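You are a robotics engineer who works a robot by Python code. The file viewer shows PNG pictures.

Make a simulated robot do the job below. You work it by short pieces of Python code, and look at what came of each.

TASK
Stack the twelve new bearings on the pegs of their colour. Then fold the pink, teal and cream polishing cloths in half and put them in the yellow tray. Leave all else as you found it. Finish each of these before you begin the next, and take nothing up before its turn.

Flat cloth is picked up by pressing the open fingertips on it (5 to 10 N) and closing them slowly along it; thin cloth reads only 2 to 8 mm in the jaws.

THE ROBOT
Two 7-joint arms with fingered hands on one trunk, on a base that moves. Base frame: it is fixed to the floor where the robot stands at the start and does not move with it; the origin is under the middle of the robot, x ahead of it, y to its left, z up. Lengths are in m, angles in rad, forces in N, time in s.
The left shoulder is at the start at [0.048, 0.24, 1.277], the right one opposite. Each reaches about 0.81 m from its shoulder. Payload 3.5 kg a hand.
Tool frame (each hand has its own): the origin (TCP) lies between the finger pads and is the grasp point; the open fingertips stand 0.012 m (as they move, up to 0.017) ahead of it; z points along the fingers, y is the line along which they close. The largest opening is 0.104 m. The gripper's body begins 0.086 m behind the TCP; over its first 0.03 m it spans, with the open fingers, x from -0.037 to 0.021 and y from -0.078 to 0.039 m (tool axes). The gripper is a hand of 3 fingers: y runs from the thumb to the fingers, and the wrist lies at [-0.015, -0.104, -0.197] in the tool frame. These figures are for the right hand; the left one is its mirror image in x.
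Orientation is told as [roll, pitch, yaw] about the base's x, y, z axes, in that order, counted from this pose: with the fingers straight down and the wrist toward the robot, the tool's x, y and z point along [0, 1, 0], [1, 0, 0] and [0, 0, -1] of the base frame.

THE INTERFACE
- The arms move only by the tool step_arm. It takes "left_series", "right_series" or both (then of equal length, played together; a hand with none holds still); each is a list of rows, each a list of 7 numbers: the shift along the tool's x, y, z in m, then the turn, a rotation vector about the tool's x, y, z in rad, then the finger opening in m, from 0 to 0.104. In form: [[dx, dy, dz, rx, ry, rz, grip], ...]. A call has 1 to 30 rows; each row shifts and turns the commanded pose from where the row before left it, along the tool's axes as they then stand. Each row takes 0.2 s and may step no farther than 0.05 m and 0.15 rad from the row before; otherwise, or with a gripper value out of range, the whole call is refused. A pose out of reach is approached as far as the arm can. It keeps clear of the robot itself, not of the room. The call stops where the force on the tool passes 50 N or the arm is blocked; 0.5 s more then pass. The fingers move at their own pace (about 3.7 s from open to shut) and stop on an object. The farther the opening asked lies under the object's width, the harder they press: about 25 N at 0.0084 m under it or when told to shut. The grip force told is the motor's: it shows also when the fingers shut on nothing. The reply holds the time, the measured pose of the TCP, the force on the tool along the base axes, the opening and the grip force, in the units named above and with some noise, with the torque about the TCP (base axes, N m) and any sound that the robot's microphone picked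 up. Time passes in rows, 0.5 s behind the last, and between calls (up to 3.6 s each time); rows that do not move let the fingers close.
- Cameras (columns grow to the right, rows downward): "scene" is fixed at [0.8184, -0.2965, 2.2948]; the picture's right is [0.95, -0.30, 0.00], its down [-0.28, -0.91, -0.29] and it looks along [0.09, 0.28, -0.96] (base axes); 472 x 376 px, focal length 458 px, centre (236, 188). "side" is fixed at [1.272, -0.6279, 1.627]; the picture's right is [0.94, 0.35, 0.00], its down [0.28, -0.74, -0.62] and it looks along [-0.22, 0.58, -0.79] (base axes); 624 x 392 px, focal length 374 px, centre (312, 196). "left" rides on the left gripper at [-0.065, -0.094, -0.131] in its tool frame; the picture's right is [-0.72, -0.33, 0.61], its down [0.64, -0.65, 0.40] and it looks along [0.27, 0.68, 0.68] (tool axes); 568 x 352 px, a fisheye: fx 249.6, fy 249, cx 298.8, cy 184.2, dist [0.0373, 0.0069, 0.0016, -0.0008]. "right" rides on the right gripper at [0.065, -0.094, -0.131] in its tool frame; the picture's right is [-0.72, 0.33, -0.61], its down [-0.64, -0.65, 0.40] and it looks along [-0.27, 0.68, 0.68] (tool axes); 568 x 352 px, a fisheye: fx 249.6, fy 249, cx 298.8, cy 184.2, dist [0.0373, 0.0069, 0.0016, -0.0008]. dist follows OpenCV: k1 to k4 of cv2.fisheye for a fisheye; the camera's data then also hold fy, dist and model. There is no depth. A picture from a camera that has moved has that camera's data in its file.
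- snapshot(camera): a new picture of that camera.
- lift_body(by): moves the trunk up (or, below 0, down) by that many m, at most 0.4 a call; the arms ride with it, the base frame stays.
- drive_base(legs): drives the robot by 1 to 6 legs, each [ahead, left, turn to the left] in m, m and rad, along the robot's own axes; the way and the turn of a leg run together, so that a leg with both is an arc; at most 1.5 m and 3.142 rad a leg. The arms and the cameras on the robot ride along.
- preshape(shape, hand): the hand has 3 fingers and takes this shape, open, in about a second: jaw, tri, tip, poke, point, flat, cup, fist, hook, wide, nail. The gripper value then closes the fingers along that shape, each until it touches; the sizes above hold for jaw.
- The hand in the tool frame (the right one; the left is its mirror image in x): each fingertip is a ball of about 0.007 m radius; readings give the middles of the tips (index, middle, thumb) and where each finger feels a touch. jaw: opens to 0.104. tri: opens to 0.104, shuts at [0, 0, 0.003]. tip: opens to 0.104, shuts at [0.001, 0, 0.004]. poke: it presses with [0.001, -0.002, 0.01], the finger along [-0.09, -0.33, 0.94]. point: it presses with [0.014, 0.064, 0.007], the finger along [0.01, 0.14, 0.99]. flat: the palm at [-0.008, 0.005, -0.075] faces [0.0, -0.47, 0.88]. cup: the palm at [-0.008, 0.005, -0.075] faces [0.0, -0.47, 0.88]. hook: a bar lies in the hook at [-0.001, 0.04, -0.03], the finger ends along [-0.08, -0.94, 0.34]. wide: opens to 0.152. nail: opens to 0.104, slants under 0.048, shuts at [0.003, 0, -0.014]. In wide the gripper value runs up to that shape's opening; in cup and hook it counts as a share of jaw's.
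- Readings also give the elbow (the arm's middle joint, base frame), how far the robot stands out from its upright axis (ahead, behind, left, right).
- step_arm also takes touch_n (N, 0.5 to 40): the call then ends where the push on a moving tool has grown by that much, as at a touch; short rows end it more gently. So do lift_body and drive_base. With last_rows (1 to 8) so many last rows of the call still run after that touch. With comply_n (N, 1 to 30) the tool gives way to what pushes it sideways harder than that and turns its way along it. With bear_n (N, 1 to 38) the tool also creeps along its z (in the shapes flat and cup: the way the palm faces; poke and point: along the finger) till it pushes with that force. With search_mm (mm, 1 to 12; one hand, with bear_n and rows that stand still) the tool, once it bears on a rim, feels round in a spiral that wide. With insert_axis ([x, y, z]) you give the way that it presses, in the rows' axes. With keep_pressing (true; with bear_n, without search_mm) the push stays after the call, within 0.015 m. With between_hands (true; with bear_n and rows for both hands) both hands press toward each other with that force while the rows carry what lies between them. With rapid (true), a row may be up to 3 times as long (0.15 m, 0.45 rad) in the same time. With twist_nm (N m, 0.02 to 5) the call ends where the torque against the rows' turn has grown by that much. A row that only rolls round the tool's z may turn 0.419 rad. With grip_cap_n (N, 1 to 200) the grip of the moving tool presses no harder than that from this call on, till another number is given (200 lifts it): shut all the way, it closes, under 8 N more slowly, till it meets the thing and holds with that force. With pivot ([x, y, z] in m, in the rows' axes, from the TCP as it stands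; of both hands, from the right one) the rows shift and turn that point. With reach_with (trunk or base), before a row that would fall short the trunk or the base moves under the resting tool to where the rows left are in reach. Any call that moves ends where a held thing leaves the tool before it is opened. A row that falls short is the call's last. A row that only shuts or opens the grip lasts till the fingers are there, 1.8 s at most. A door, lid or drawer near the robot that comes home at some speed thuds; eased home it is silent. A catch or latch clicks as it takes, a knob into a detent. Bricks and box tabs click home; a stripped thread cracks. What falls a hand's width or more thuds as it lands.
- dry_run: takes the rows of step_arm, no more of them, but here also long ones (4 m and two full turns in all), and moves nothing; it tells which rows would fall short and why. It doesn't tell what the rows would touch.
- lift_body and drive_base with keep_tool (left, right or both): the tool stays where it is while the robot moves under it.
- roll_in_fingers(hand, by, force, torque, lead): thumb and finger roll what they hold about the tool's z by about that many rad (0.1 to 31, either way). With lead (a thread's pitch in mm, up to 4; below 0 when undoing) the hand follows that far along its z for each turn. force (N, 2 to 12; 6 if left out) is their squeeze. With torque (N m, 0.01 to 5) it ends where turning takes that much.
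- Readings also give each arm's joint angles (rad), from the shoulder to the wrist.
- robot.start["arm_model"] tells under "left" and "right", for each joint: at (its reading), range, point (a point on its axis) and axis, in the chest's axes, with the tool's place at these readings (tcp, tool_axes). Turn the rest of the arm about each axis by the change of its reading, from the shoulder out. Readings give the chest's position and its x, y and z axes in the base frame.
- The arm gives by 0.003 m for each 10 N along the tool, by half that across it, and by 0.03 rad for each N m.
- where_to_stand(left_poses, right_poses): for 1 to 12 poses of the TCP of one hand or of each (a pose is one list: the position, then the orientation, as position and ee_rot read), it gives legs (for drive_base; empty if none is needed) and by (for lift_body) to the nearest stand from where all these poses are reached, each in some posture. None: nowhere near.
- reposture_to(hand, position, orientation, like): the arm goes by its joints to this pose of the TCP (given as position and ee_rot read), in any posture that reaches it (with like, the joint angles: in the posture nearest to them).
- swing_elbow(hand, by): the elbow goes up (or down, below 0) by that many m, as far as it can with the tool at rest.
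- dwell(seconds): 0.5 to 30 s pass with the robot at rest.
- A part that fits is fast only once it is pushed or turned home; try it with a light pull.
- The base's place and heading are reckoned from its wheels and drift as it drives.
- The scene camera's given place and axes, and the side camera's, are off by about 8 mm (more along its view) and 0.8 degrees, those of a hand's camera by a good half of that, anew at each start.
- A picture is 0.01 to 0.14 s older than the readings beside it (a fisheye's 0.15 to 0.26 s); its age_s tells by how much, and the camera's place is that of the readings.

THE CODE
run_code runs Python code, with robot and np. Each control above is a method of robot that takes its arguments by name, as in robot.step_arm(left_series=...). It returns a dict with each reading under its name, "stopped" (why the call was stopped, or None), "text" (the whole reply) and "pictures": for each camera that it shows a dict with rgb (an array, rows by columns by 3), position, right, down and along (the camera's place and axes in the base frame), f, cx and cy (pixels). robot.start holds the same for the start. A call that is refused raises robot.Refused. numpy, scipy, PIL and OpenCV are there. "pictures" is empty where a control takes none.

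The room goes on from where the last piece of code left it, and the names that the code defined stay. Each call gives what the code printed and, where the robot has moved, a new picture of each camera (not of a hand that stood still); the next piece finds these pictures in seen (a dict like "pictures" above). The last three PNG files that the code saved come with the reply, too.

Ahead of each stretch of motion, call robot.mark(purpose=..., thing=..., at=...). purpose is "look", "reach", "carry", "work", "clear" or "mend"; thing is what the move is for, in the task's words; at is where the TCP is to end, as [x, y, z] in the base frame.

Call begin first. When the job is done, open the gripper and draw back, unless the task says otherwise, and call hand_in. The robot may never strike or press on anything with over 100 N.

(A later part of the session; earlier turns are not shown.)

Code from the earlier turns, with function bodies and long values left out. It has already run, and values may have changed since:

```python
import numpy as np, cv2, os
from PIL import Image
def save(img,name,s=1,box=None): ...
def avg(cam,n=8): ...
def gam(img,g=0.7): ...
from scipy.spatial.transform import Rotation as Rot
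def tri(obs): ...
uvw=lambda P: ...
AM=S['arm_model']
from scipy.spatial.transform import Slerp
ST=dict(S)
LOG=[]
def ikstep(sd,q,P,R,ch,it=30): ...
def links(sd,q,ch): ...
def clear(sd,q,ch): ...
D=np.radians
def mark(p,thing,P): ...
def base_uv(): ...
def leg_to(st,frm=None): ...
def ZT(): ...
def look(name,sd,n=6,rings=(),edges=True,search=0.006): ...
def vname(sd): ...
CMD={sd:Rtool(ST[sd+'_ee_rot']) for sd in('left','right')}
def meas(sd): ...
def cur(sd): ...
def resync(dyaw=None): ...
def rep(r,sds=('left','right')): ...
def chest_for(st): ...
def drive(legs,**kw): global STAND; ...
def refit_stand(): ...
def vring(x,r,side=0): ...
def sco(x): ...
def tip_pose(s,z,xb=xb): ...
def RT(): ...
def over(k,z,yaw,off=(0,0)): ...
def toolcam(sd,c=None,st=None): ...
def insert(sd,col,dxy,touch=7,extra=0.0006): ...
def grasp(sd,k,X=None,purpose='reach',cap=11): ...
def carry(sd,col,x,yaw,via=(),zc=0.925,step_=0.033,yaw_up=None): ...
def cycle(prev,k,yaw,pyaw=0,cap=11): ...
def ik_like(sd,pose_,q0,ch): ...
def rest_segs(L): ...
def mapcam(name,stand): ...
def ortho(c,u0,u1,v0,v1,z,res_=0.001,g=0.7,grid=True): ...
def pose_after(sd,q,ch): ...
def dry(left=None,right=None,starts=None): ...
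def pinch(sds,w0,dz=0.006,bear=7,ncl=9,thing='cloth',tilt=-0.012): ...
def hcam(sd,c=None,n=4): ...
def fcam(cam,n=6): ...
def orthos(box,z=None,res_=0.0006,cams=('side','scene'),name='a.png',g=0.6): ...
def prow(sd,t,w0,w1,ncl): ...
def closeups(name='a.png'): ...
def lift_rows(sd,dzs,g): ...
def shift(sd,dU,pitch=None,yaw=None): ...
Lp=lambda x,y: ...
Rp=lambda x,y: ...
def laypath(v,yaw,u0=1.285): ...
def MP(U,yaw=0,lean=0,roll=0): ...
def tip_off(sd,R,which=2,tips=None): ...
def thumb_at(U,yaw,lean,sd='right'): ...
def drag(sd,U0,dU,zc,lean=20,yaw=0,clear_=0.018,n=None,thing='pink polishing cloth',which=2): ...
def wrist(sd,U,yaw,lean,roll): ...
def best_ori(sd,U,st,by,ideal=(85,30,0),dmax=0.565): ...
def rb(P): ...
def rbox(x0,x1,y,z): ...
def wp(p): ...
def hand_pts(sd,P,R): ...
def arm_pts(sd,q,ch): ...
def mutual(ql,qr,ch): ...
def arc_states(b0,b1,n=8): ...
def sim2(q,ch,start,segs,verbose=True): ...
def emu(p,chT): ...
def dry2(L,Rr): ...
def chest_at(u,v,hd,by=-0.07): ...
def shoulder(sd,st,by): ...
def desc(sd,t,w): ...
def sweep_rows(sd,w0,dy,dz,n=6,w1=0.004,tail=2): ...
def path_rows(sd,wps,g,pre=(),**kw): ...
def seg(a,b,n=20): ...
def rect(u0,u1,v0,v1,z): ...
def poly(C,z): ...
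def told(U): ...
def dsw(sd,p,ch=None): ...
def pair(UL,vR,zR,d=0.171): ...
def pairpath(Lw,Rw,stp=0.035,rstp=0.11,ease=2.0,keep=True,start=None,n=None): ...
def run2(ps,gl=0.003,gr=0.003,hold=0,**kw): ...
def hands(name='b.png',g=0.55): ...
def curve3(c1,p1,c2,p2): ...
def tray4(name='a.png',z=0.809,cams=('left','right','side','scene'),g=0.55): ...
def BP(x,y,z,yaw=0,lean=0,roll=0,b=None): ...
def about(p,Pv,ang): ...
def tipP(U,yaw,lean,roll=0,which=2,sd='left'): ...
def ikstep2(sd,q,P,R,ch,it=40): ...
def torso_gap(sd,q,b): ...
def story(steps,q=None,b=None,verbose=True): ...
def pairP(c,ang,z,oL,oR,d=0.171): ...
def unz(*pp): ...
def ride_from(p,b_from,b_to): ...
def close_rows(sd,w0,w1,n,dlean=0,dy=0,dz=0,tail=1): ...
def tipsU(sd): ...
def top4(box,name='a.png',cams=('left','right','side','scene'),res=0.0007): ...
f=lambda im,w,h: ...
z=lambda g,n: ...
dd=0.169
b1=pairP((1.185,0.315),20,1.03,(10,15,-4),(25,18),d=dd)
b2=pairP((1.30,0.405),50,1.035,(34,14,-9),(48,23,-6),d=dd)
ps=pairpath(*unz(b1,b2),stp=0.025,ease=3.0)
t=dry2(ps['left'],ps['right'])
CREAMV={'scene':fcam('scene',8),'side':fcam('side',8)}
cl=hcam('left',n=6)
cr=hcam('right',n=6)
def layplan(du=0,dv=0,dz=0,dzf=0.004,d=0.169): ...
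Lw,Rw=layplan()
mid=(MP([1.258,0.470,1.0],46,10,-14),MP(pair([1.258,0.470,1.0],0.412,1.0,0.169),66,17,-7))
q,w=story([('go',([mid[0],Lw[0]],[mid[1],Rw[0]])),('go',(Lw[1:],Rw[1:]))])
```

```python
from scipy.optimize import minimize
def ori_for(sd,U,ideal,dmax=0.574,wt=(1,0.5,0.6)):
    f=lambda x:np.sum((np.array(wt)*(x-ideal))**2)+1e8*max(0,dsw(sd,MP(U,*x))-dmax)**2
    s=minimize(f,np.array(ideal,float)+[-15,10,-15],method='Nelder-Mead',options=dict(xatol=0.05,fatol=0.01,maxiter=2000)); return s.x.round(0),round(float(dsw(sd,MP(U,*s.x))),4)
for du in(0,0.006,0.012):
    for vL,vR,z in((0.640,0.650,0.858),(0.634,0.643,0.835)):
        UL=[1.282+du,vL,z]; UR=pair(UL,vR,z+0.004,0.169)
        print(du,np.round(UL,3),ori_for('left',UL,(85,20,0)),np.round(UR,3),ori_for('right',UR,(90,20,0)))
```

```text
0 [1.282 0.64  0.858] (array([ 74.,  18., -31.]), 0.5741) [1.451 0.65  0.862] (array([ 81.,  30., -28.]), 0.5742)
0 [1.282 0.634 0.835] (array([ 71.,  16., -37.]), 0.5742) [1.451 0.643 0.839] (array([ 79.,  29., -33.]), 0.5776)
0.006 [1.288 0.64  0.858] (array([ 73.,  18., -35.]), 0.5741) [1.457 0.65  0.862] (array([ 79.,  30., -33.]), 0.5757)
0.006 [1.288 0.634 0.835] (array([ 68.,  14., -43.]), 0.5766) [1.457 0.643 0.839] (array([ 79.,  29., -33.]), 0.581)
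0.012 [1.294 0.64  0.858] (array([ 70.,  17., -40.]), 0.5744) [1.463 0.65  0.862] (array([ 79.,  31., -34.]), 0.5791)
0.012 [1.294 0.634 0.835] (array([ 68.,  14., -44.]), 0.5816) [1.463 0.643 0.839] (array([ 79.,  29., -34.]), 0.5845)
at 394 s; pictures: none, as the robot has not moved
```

```python
def lay2(LU,RU,d=0.169):
    Lw=[];Rw=[]
    for l,r_ in zip(LU,RU):
        Lw.append(MP(l[:3],*l[3:])); Rw.append(MP(pair(l[:3],r_[0],r_[1],d),*r_[2:]))
    return Lw,Rw
LU=[(1.256,0.468,1.02,45,10,-14),(1.268,0.466,0.945,53,7,-17),(1.274,0.488,0.903,56,9,-19),(1.282,0.553,0.874,64,16,-20),(1.284,0.606,0.861,66,19,-24),(1.283,0.642,0.855,66,20,-28),(1.283,0.636,0.835,64,19,-32)]
RU=[(0.412,1.025,66,17,-7),(0.432,0.95,75,13,-8),(0.470,0.908,78,15,-8),(0.545,0.882,82,20,-11),(0.607,0.869,80,26,-18),(0.650,0.863,77,30,-27),(0.640,0.843,75,30,-30)]
Lw,Rw=lay2(LU,RU)
print([round(float(dsw('left',p)),3) for p in Lw],[round(float(dsw('right',p)),3) for p in Rw])
q,w=story([('go',(Lw[:2],Rw[:2])),('go',(Lw[2:6],Rw[2:6])),('go',(Lw[6:],Rw[6:]))])
ps=pairpath(Lw[:6],Rw[:6],stp=0.022,ease=3.0); print(len(ps['left']))
print(dry2(ps['left']+[Lw[6]],ps['right']+[Rw[6]])[:6])
```

```text
[0.497, 0.522, 0.534, 0.558, 0.568, 0.572, 0.575] [0.39, 0.444, 0.482, 0.531, 0.554, 0.573, 0.574]
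go cab/fan/wall/mutual/torso [0.061 0.085 0.097 0.044 0.075] err 0.0002 
   L [1.26 0.47 0.95] elb [0.87 0.52 1.1 ] [ 1.3  -0.31 -1.4   1.14  0.36 -1.3   1.57] 
   R [1.42 0.43 0.95] elb [1.27 0.03 1.12] [ 1.02  1.09 -0.93  1.61  1.12 -0.73  0.04]
go cab/fan/wall/mutual/torso [0.025 0.105 0.083 0.037 0.059] err 0.0002 
   L [1.27 0.64 0.86] elb [0.85 0.52 1.07] [ 1.19 -0.25 -1.51  0.6  -0.05 -0.69  1.98] 
   R [1.44 0.65 0.86] elb [1.17 0.27 1.05] [ 1.05  0.14 -0.49  0.51  0.12 -0.14 -0.06]
go cab/fan/wall/mutual/torso [0.014 0.103 0.086 0.035 0.063] err 0.0002 
   L [1.27 0.64 0.84] elb [0.85 0.52 1.06] [ 1.15 -0.25 -1.52  0.55 -0.13 -0.55  2.09] 
   R [1.44 0.64 0.84] elb [1.15 0.28 1.03] [ 1.    0.03 -0.09  0.49 -0.31 -0.09 -0.07]
22
['every row is in reach']
at 394 s; pictures: scene, side
```

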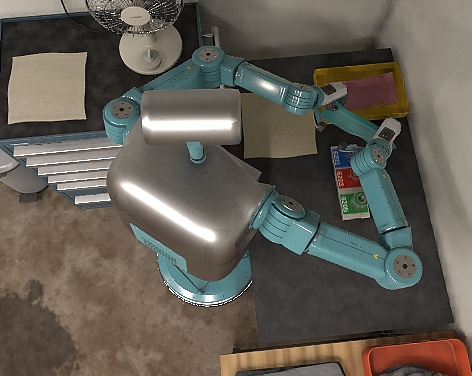

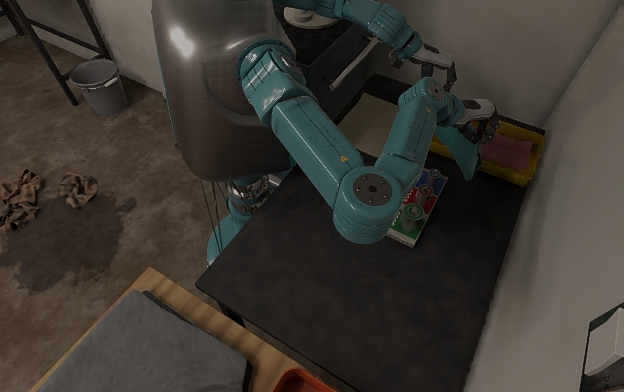

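```python
for l in LOG:
    if l.get('clock') in(304.5,305.8):
        b=base_uv(); print(l['clock'],l['left_joint angles'],l['right_joint angles'],uvw(np.array(l['left_elbow'])).round(3),clear('left',np.array(l['left_joint angles']),(np.array(l['chest position']),np.array(l['chest axes']).T)))
for i in(5,6):
    for sd,p,m in(('left',Lw[i],-1),('right',Rw[i],1)):
        print(sd,'cam',uvw(p[0]+p[1]@[m*0.065,-0.094,-0.131]).round(3),'thumb base',uvw(p[0]+p[1]@[0,-0.05,-0.07]).round(3),'wrist',uvw(p[0]+p[1]@[-m*0.015,-0.104,-0.197]).round(3))
```

```text
304.5 [1.218, -0.253, -1.644, 0.585, -0.037, -0.7, 2.047] [1.087, 0.286, -0.742, 0.588, 0.995, -0.236, -0.529] [0.854 0.524 1.071] {'cab': 0.028, 'fan': 0.104, 'wall': 0.243, 'tab': 0.012}
305.8 [1.185, -0.244, -1.641, 0.538, -0.077, -0.56, 2.089] [1.07, 0.265, -0.749, 0.541, 0.937, -0.211, -0.515] [0.85  0.522 1.063] {'cab': 0.019, 'fan': 0.101, 'wall': 0.244, 'tab': -0.006}
left cam [1.213 0.517 0.96 ] thumb base [1.215 0.593 0.896] wrist [1.113 0.543 0.976]
right cam [1.299 0.555 0.892] thumb base [1.394 0.585 0.892] wrist [1.327 0.49  0.969]
left cam [1.2   0.52  0.942] thumb base [1.21  0.592 0.875] wrist [1.102 0.552 0.952]
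right cam [1.292 0.554 0.866] thumb base [1.389 0.578 0.87 ] wrist [1.313 0.489 0.945]
at 394 s; pictures: none, as the robot has not moved
```

```python
mark('carry','teal polishing cloth',Lw[5][0])
r=run2(ps,gl=0.003,gr=0.0)
print(tipsU('left'),tipsU('right'))
hands('b.png')
save(np.concatenate([np.array(Image.fromarray(gam(avg('side',6)['rgb'],0.6)[80:200,410:560]).resize((750,600),Image.BICUBIC)),np.array(Image.fromarray(gam(avg('scene',6)['rgb'],0.6)[45:145,295:420]).resize((750,600),Image.BICUBIC))],1),'a.png')
```

```text
t 399.4 stopped: None {}
  left uvz [1.2731 0.6418 0.8554] rpy [-28.  -20.1  65.9] F [2.6, -1.6, -1.0] w 0.0061 gf 8.4 elb [0.85 0.52 1.08] q [ 1.23 -0.28 -1.63  0.58  0.03 -0.69  2.04]
  right uvz [1.4415 0.6501 0.8624] rpy [-27.1 -30.   76.8] F [-0.9, -1.5, 1.6] w 0.0 gf 8.0 elb [1.17 0.27 1.04] q [ 1.03  0.15 -0.45  0.55  0.12 -0.16 -0.09]
[[1.294, 0.648, 0.859], [1.281, 0.655, 0.851], [1.283, 0.637, 0.851]] [[1.45, 0.659, 0.86], [1.465, 0.651, 0.867], [1.451, 0.645, 0.856]]
at 399 s; pictures: scene, right, left, side, b.png, a.png
```

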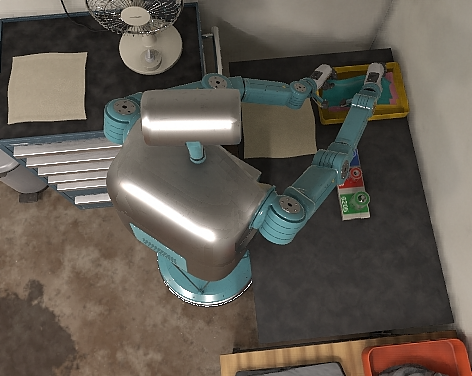

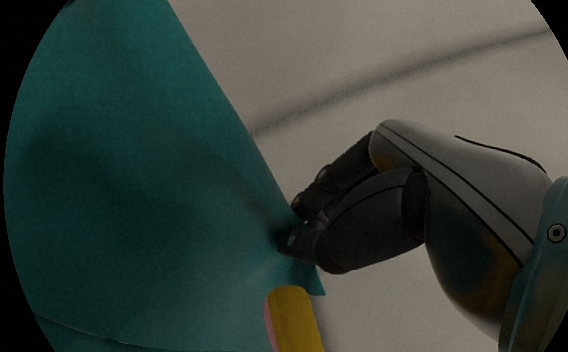

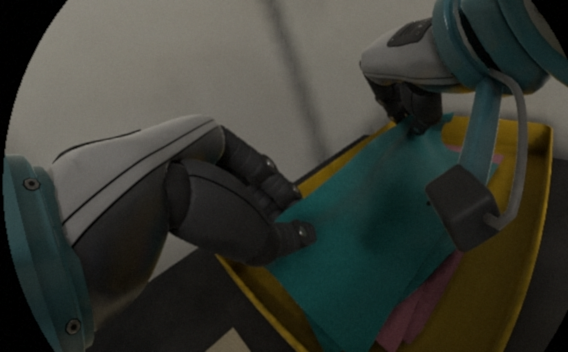

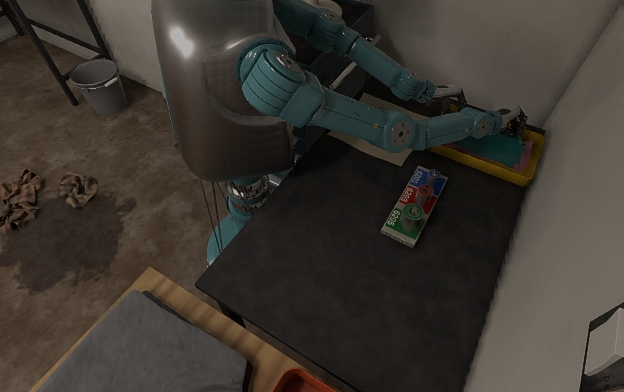

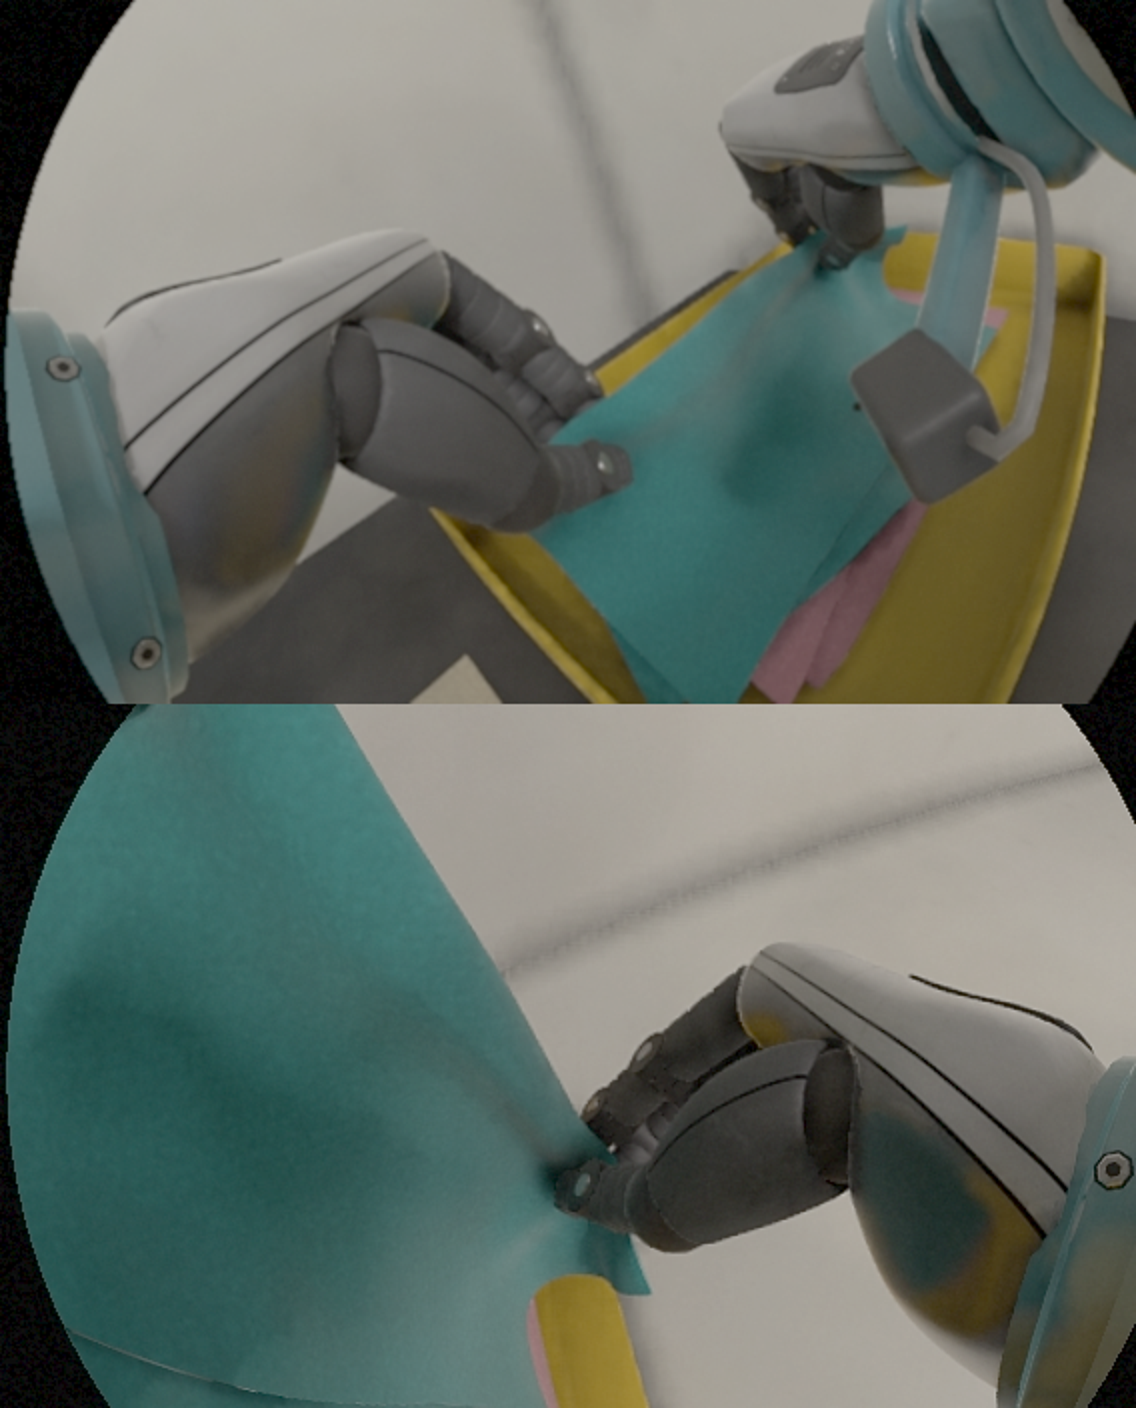

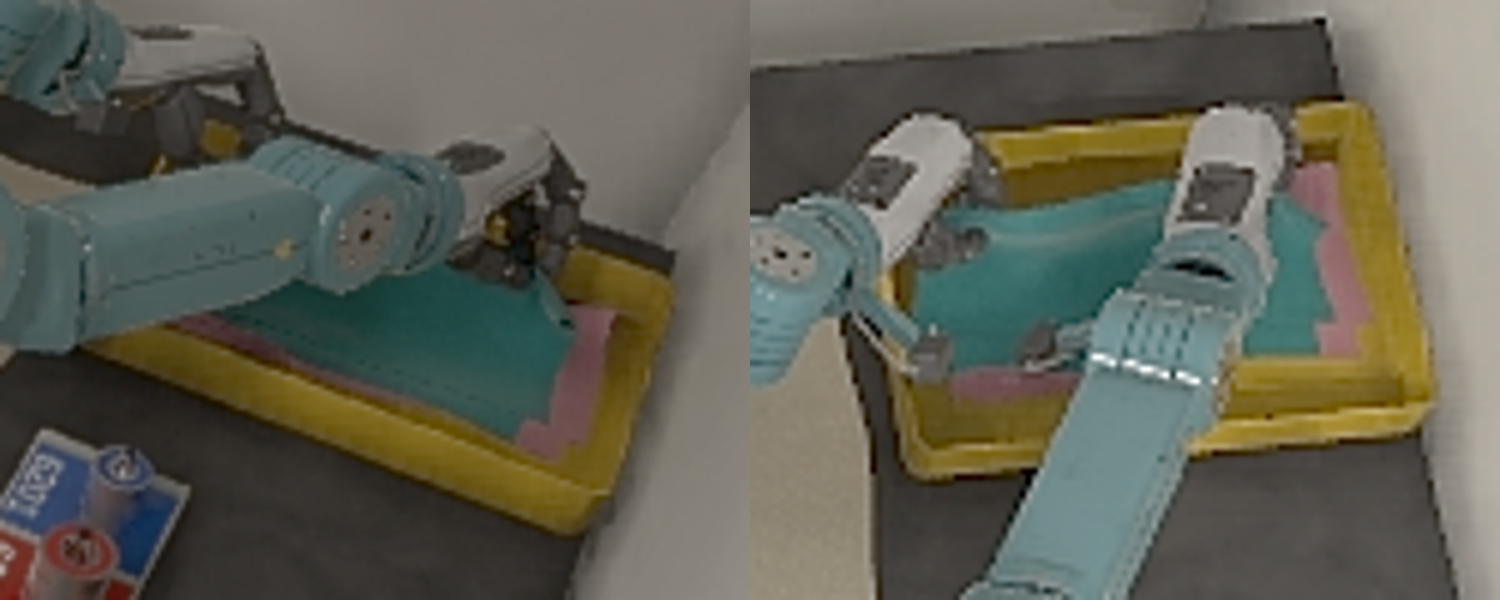

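```python
Lw,Rw=lay2([(1.283,0.637,0.835,64,19,-31)],[(0.638,0.844,75,30,-28)])
print(dsw('left',Lw[0]),dsw('right',Rw[0]))
ps=pairpath(Lw,Rw,stp=0.008,ease=1.5); print(len(ps['left']),dry2(ps['left'],ps['right'])[:3])
mark('carry','teal polishing cloth',Lw[0][0])
r=run2(ps,gl=0.003,gr=0.0)
hands('b.png')
```

```text
0.57603230201934 0.5728831045277333
5 ['every row is in reach']
t 400.7 stopped: None {}
  left uvz [1.2731 0.6364 0.8344] rpy [-31.1 -18.8  63.9] F [2.0, -0.9, -1.1] w 0.0061 gf 7.6 elb [0.85 0.51 1.07] q [ 1.18 -0.28 -1.63  0.5  -0.04 -0.55  2.12]
  right uvz [1.4415 0.6378 0.8449] rpy [-28.1 -30.2  74.9] F [-0.4, -2.0, 1.0] w 0.0 gf 7.8 elb [1.16 0.27 1.02] q [ 0.96  0.1  -0.26  0.58 -0.08 -0.15 -0.09]
at 401 s; pictures: scene, right, left, side, b.png
```

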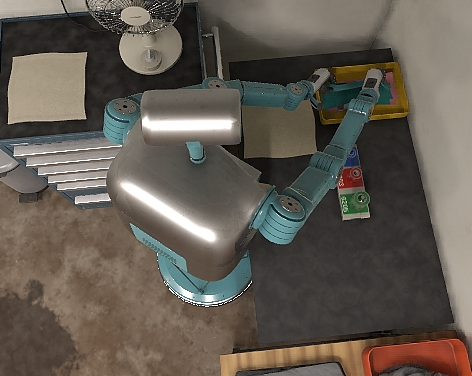

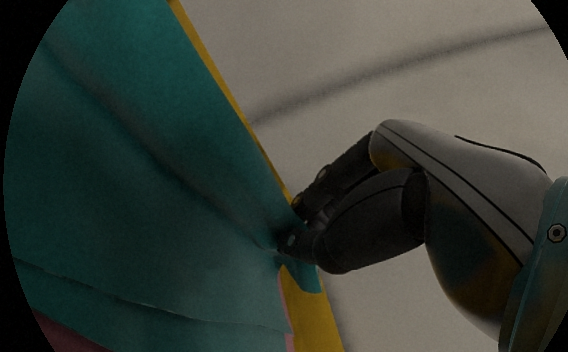

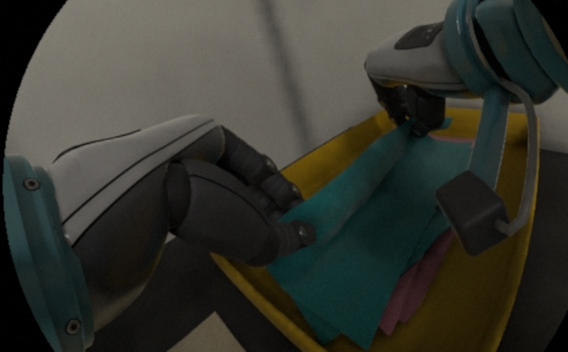

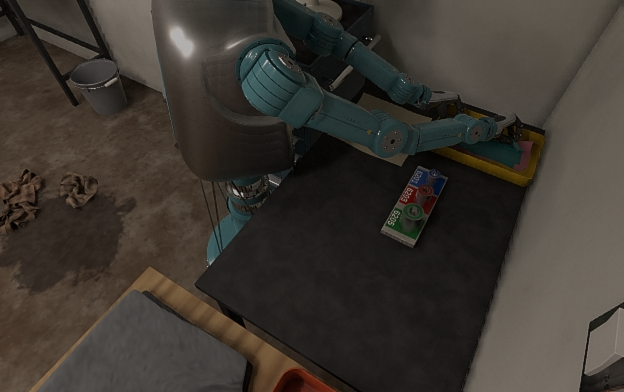

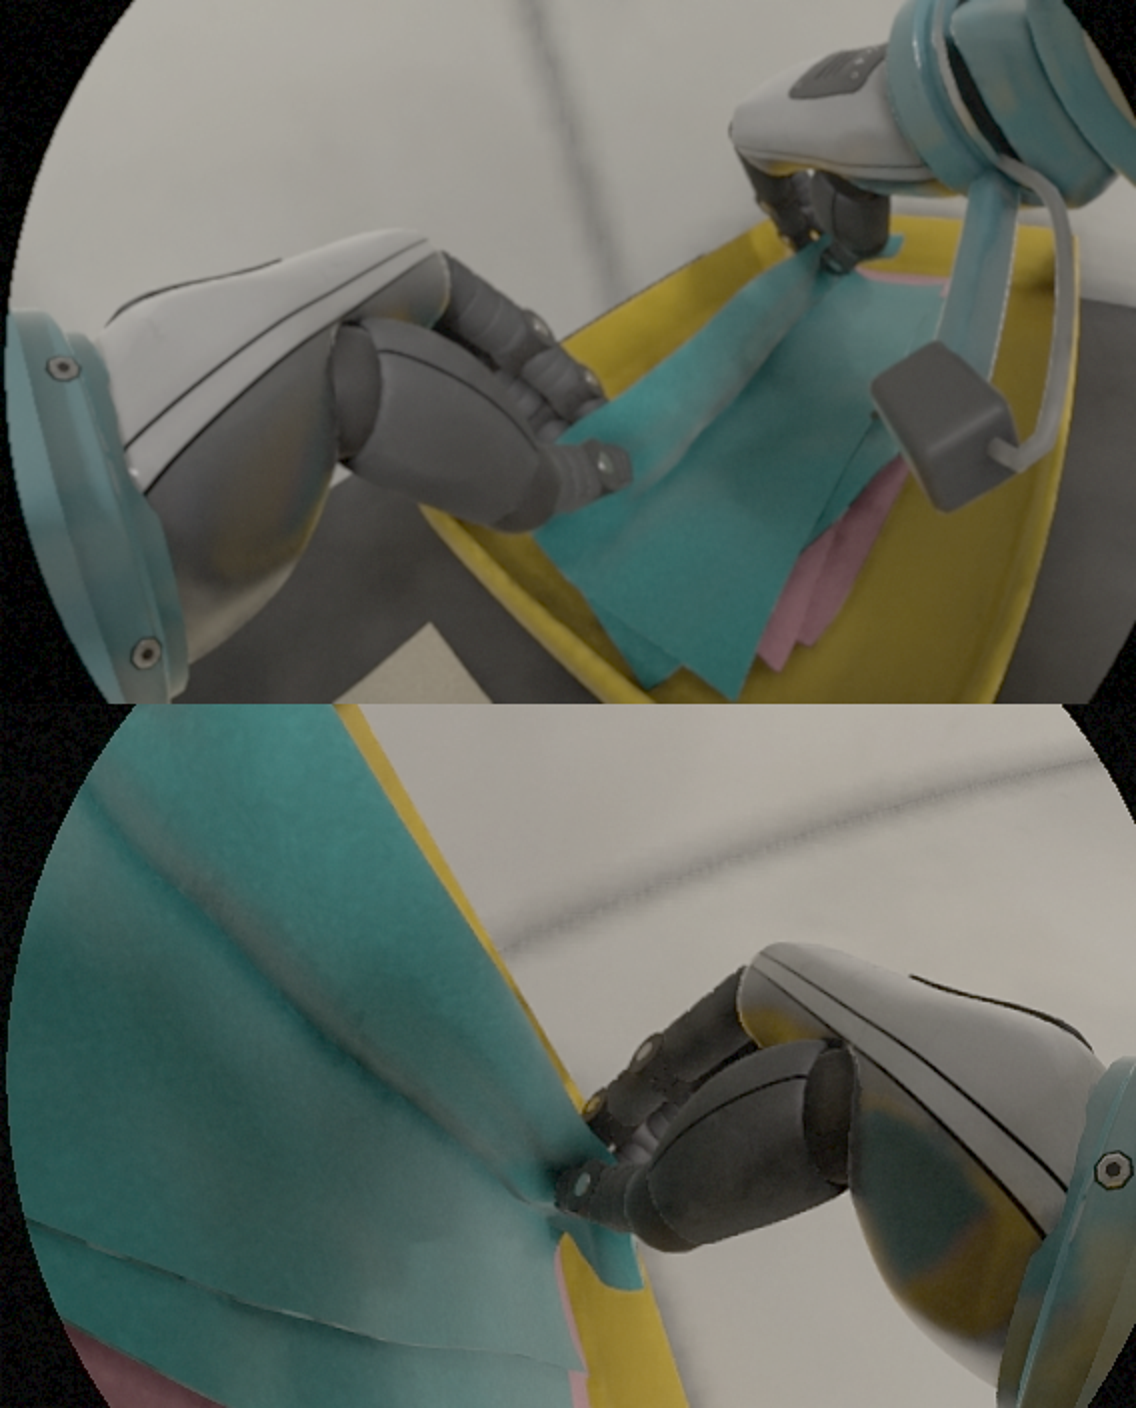

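```python
La,Ra=lay2([(1.283,0.645,0.843,64,19,-31)],[(0.648,0.854,75,30,-28)])
Lb,Rb=lay2([(1.283,0.650,0.885,62,18,-27)],[(0.655,0.895,75,29,-25)])
print([round(float(dsw(sd,p[0])),4) for sd,p in(('left',La),('right',Ra),('left',Lb),('right',Rb))])
p1=pairpath(La,Ra,keep=False,n=5,ease=1.0); p2=pairpath(Lb,Rb,keep=False,n=4,ease=1.5,start={'left':La[0],'right':Ra[0]})
ps={sd:p1[sd]+p2[sd] for sd in p1}
print(dry2(ps['left'],ps['right'])[:3])
mark('clear','teal polishing cloth',Lb[0][0])
r=run2(ps,gl=0.026,gr=0.026)
hands('b.png'); tray4()
```

```text
[0.5749, 0.5753, 0.563, 0.5654]
['every row is in reach']
t 403.0 stopped: None {}
  left uvz [1.2722 0.6507 0.8856] rpy [-27.2 -18.   62.3] F [0.3, -1.0, -1.2] w 0.0232 gf 0.0 elb [0.84 0.55 1.09] q [ 1.3  -0.18 -1.58  0.73  0.18 -0.7   1.86]
  right uvz [1.4419 0.6545 0.8942] rpy [-25.2 -29.2  75.2] F [1.6, -1.9, 0.7] w 0.0258 gf 0.1 elb [1.17 0.27 1.04] q [ 1.03  0.17 -0.42  0.69  0.17 -0.32 -0.13]
at 403 s; pictures: scene, right, left, side, b.png, a.png
```

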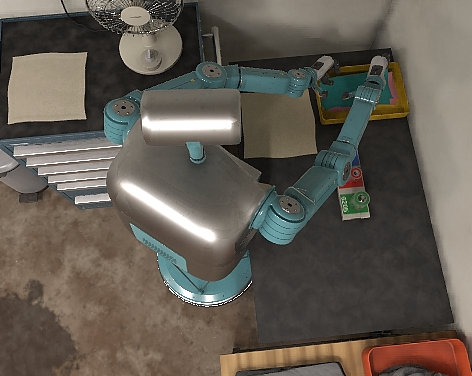

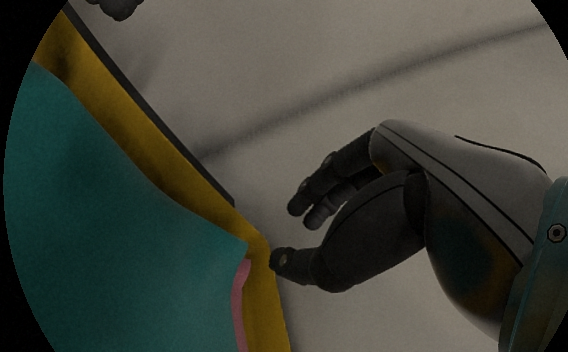

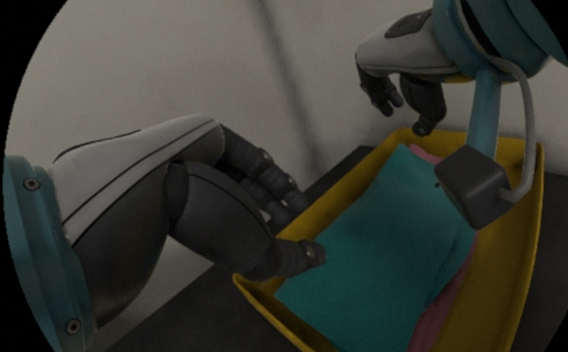

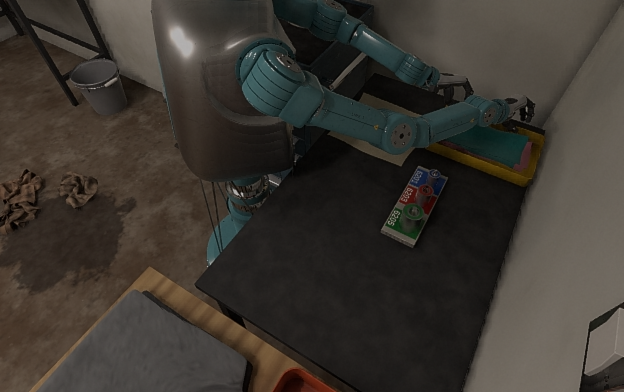

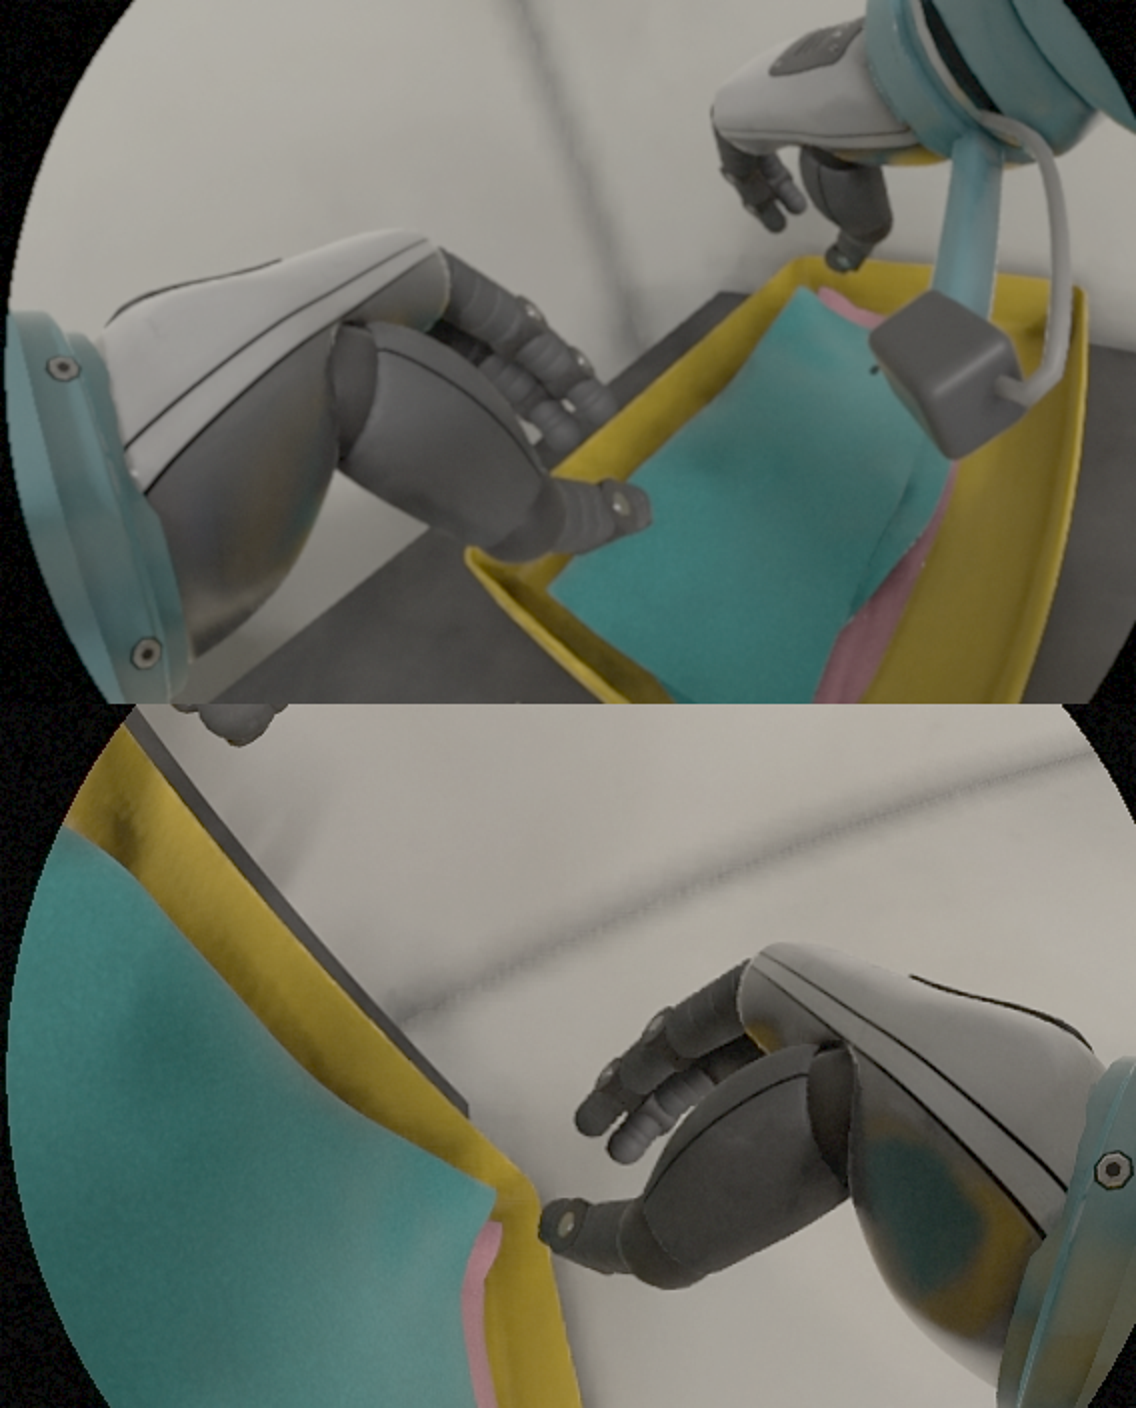

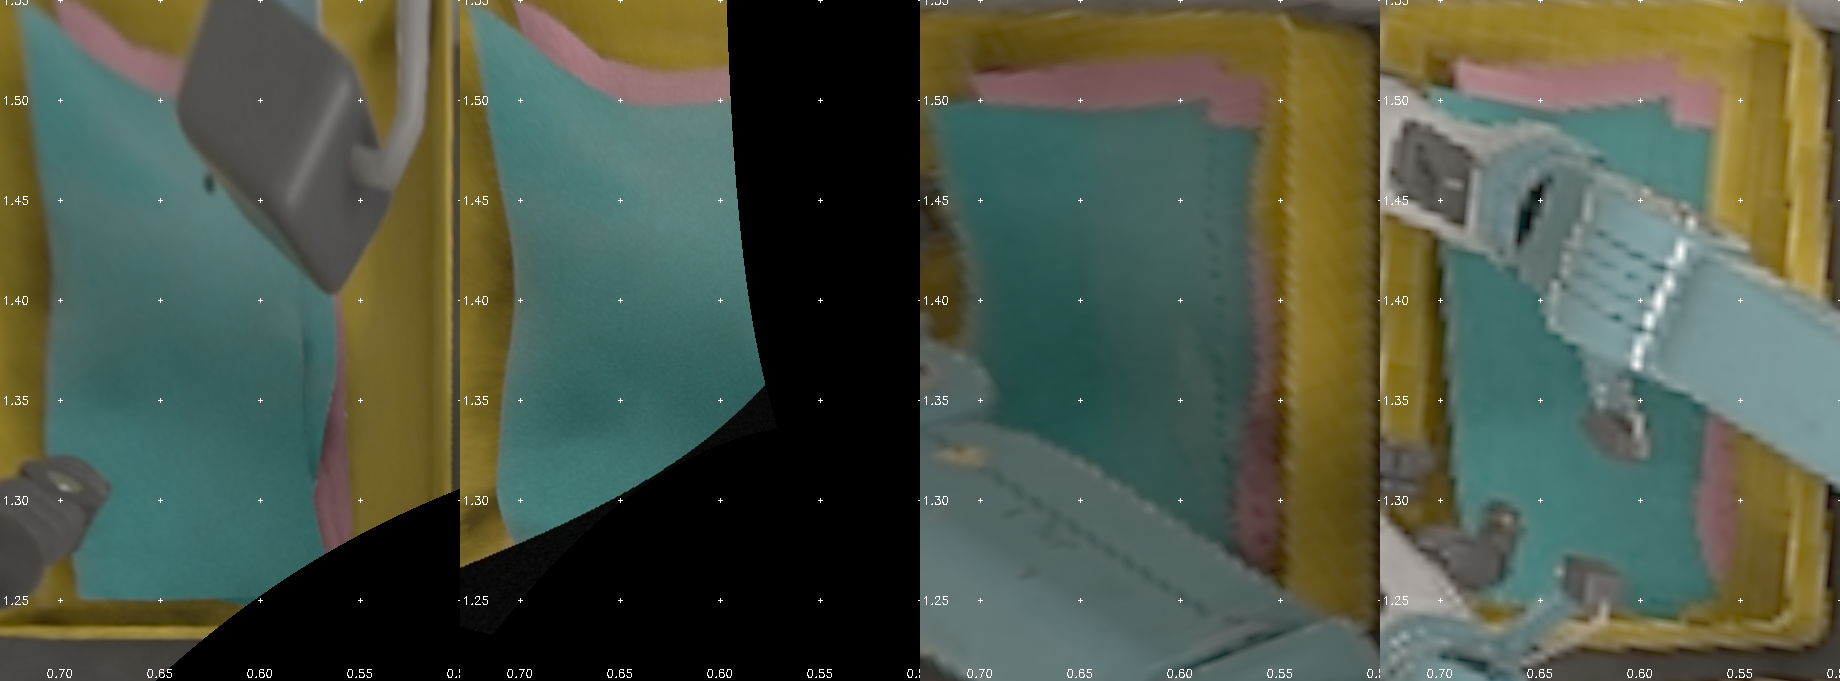

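```python
am=robot.start['arm_model']
print([j['range'] for j in am['left']['joints']] if 'joints' in am['left'] else am['left'])
Image.fromarray(np.concatenate([ortho(CREAMV[k],0.92,1.24,0.37,0.70,0.802,0.0005,0.7) for k in('scene','side')],1)).save('a.png')
```

```text
{'at': [0.01955, 0.49812, 0.04555, 2.31972, 0.40509, -1.56608, 0.30089], 'range': [[-1.15192, 2.96706], [-0.40143, 2.56563], [-2.56563, 2.56563], [0.03491, 2.51327], [-2.86234, 2.86234], [-2.00713, 2.00713], [-3.00197, 3.00197]], 'point': [[0.02, 0.1735, 0.0], [0.02, 0.2405, 0.0], [0.0215, 0.2837, -0.0795], [0.0538, 0.3857, -0.2637], [0.1378, 0.3702, -0.2254], [0.2741, 0.3142, -0.1065], [0.3104, 0.3142, -0.1478]], 'axis': [[0.0, -1.0, 0.0], [0.9998, 0.0, 0.0195], [-0.0171, -0.4777, 0.8783], [0.0549, -0.8776, -0.4762], [-0.7196, 0.2959, -0.6282], [-0.2223, -0.9552, -0.1953], [-0.6612, 0.0005, 0.7502]], 'slides': [False, False, False, False, False, False, False], 'tcp': [0.3933, 0.299, -0.2952], 'tool_axes': [[-0.0001, 1.0, -0.0008], [0.9971, 0.0001, 0.0766], [0.0766, -0.0008, -0.9971]]}
at 403 s; pictures: a.png
```

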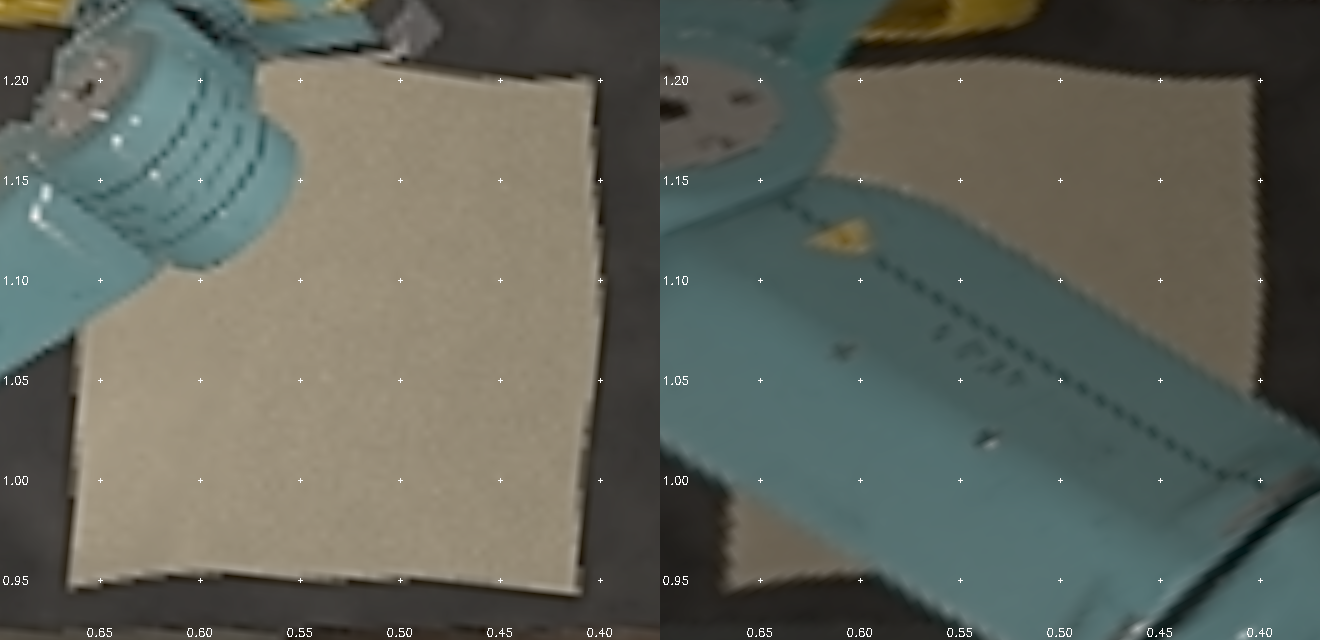

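```python
CL=lambda z=0.812,yaw=88,lean=1,dv=0:MP([0.997,0.536+dv,z],yaw,lean); CR=lambda z=0.812,yaw=88,lean=1,dv=0:MP([1.167,0.532+dv,z],yaw,lean)
q0={sd:np.array(ST[sd+'_joint angles']) for sd in('left','right')}
def slide(sd,q,p0,p1,ch0,ch1=None,n=14):
    sl=Slerp([0,1],Rot.from_matrix([p0[1],p1[1]])); e=0
    for t in np.linspace(0,1,n+1)[1:]:
        q,e=ikstep(sd,q,p0[0]*(1-t)+p1[0]*t,sl(t).as_matrix(),ch0)
    return q,e
def marg(sd,q): rg=np.array(AM[sd]['range']); m=np.minimum(q-rg[:,0],rg[:,1]-q); return round(float(m.min()),2),int(m.argmin())+1
for hd in(40,51,60):
  for u in(0.70,0.76):
    for v in(0.0,0.05,0.10,0.15,0.188):
        b=(u,v,D(hd)); ch=chest_at(*b); out=[]; qq={}
        for sd,p in(('left',CL()),('right',CR())):
            q,e=slide(sd,q0[sd],pose_after(sd,q0[sd],ch),p,ch); qq[sd]=q; c=clear(sd,q,ch)
            out.append('%s e%.3f m%s cab%.3f fan%.3f elb%s tg%.2f'%(sd[0],e,marg(sd,q),c['cab'],c['fan'],uvw(links(sd,q,ch)[1]).round(2),torso_gap(sd,q,b)))
        print(hd,u,v,out[0],'|',out[1][:24],'mut %.3f'%mutual(qq['left'],qq['right'],ch))
```

```text
40 0.7 0.0 l e0.000 m(0.46, 6) cab0.025 fan0.127 elb[0.7  0.48 1.08] tg0.18 | r e0.087 m(0.04, 2) cab0 mut 0.013
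40 0.7 0.05 l e0.000 m(0.34, 6) cab0.014 fan0.085 elb[0.71 0.52 1.07] tg0.16 | r e0.033 m(0.13, 2) cab0 mut -0.014
40 0.7 0.1 l e0.000 m(0.22, 6) cab0.006 fan0.048 elb[0.72 0.56 1.06] tg0.14 | r e0.000 m(0.23, 2) cab0 mut -0.004
40 0.7 0.15 l e0.000 m(0.11, 6) cab-0.004 fan0.015 elb[0.74 0.59 1.04] tg0.11 | r e0.000 m(0.42, 2) cab0 mut -0.004
40 0.7 0.188 l e0.000 m(0.03, 6) cab-0.015 fan-0.004 elb[0.75 0.6  1.03] tg0.09 | r e0.000 m(0.54, 2) cab0 mut -0.004
40 0.76 0.0 l e0.000 m(0.43, 6) cab0.025 fan0.110 elb[0.71 0.5  1.08] tg0.18 | r e0.095 m(0.07, 2) cab0 mut 0.041
40 0.76 0.05 l e0.000 m(0.3, 6) cab0.016 fan0.067 elb[0.72 0.54 1.07] tg0.15 | r e0.008 m(0.0, 2) cab0. mut 0.015
40 0.76 0.1 l e0.000 m(0.17, 6) cab0.006 fan0.027 elb[0.74 0.58 1.06] tg0.12 | r e0.000 m(0.23, 2) cab0 mut -0.004
40 0.76 0.15 l e0.000 m(0.04, 6) cab-0.009 fan-0.006 elb[0.75 0.61 1.04] tg0.09 | r e0.000 m(0.38, 2) cab0 mut -0.004
40 0.76 0.188 l e0.005 m(0.0, 6) cab-0.008 fan-0.031 elb[0.78 0.63 1.04] tg0.07 | r e0.000 m(0.49, 2) cab0 mut -0.004
51 0.7 0.0 l e0.000 m(0.55, 6) cab0.034 fan0.169 elb[0.7  0.44 1.08] tg0.15 | r e0.033 m(0.25, 4) cab0 mut -0.012
51 0.7 0.05 l e0.000 m(0.43, 6) cab0.019 fan0.125 elb[0.7  0.48 1.07] tg0.14 | r e0.000 m(0.37, 2) cab0 mut -0.004
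51 0.7 0.1 l e0.000 m(0.31, 6) cab0.008 fan0.086 elb[0.71 0.52 1.06] tg0.12 | r e0.000 m(0.54, 2) cab0 mut -0.004
51 0.7 0.15 l e0.000 m(0.21, 6) cab0.001 fan0.052 elb[0.72 0.55 1.05] tg0.10 | r e0.000 m(0.67, 2) cab0 mut -0.004
51 0.7 0.188 l e0.000 m(0.13, 6) cab-0.008 fan0.030 elb[0.73 0.57 1.04] tg0.08 | r e0.000 m(0.77, 2) cab0 mut -0.004
51 0.76 0.0 l e0.000 m(0.49, 6) cab0.027 fan0.143 elb[0.7  0.46 1.08] tg0.17 | r e0.007 m(0.15, 2) cab0 mut -0.008
51 0.76 0.05 l e0.000 m(0.37, 6) cab0.014 fan0.100 elb[0.71 0.5  1.07] tg0.14 | r e0.000 m(0.34, 2) cab0 mut -0.004
51 0.76 0.1 l e0.000 m(0.24, 6) cab0.005 fan0.060 elb[0.72 0.54 1.05] tg0.12 | r e0.000 m(0.47, 2) cab0 mut -0.004
51 0.76 0.15 l e0.000 m(0.12, 6) cab-0.007 fan0.026 elb[0.73 0.57 1.04] tg0.09 | r e0.000 m(0.6, 2) cab0. mut -0.004
51 0.76 0.188 l e0.000 m(0.04, 6) cab-0.019 fan0.005 elb[0.74 0.6  1.03] tg0.07 | r e0.000 m(0.69, 2) cab0 mut -0.004
60 0.7 0.0 l e0.000 m(0.34, 2) cab0.048 fan0.214 elb[0.7  0.39 1.08] tg0.10 | r e0.000 m(0.45, 2) cab0 mut -0.004
60 0.7 0.05 l e0.000 m(0.35, 2) cab0.032 fan0.167 elb[0.7  0.44 1.07] tg0.10 | r e0.000 m(0.61, 2) cab0 mut -0.004
60 0.7 0.1 l e0.000 m(0.33, 2) cab0.015 fan0.124 elb[0.7  0.48 1.06] tg0.09 | r e0.000 m(0.74, 2) cab0 mut -0.004
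60 0.7 0.15 l e0.000 m(0.29, 2) cab0.005 fan0.088 elb[0.71 0.51 1.05] tg0.08 | r e0.000 m(0.86, 2) cab0 mut -0.004
60 0.7 0.188 l e0.000 m(0.23, 6) cab-0.001 fan0.064 elb[0.71 0.54 1.04] tg0.07 | r e0.000 m(0.81, 4) cab0 mut -0.004
60 0.76 0.0 l e0.000 m(0.57, 6) cab0.036 fan0.178 elb[0.7  0.43 1.08] tg0.14 | r e0.000 m(0.41, 2) cab0 mut -0.004
60 0.76 0.05 l e0.000 m(0.44, 6) cab0.020 fan0.133 elb[0.7  0.47 1.07] tg0.13 | r e0.000 m(0.54, 2) cab0 mut -0.004
60 0.76 0.1 l e0.000 m(0.32, 6) cab0.007 fan0.092 elb[0.7  0.51 1.06] tg0.11 | r e0.000 m(0.65, 2) cab0 mut -0.004
60 0.76 0.15 l e0.000 m(0.2, 6) cab-0.003 fan0.056 elb[0.72 0.54 1.04] tg0.09 | r e0.000 m(0.76, 2) cab0 mut -0.004
60 0.76 0.188 l e0.000 m(0.12, 6) cab-0.013 fan0.033 elb[0.73 0.57 1.03] tg0.07 | r e0.000 m(0.67, 4) cab0 mut -0.004
at 403 s; pictures: none, as the robot has not moved
```

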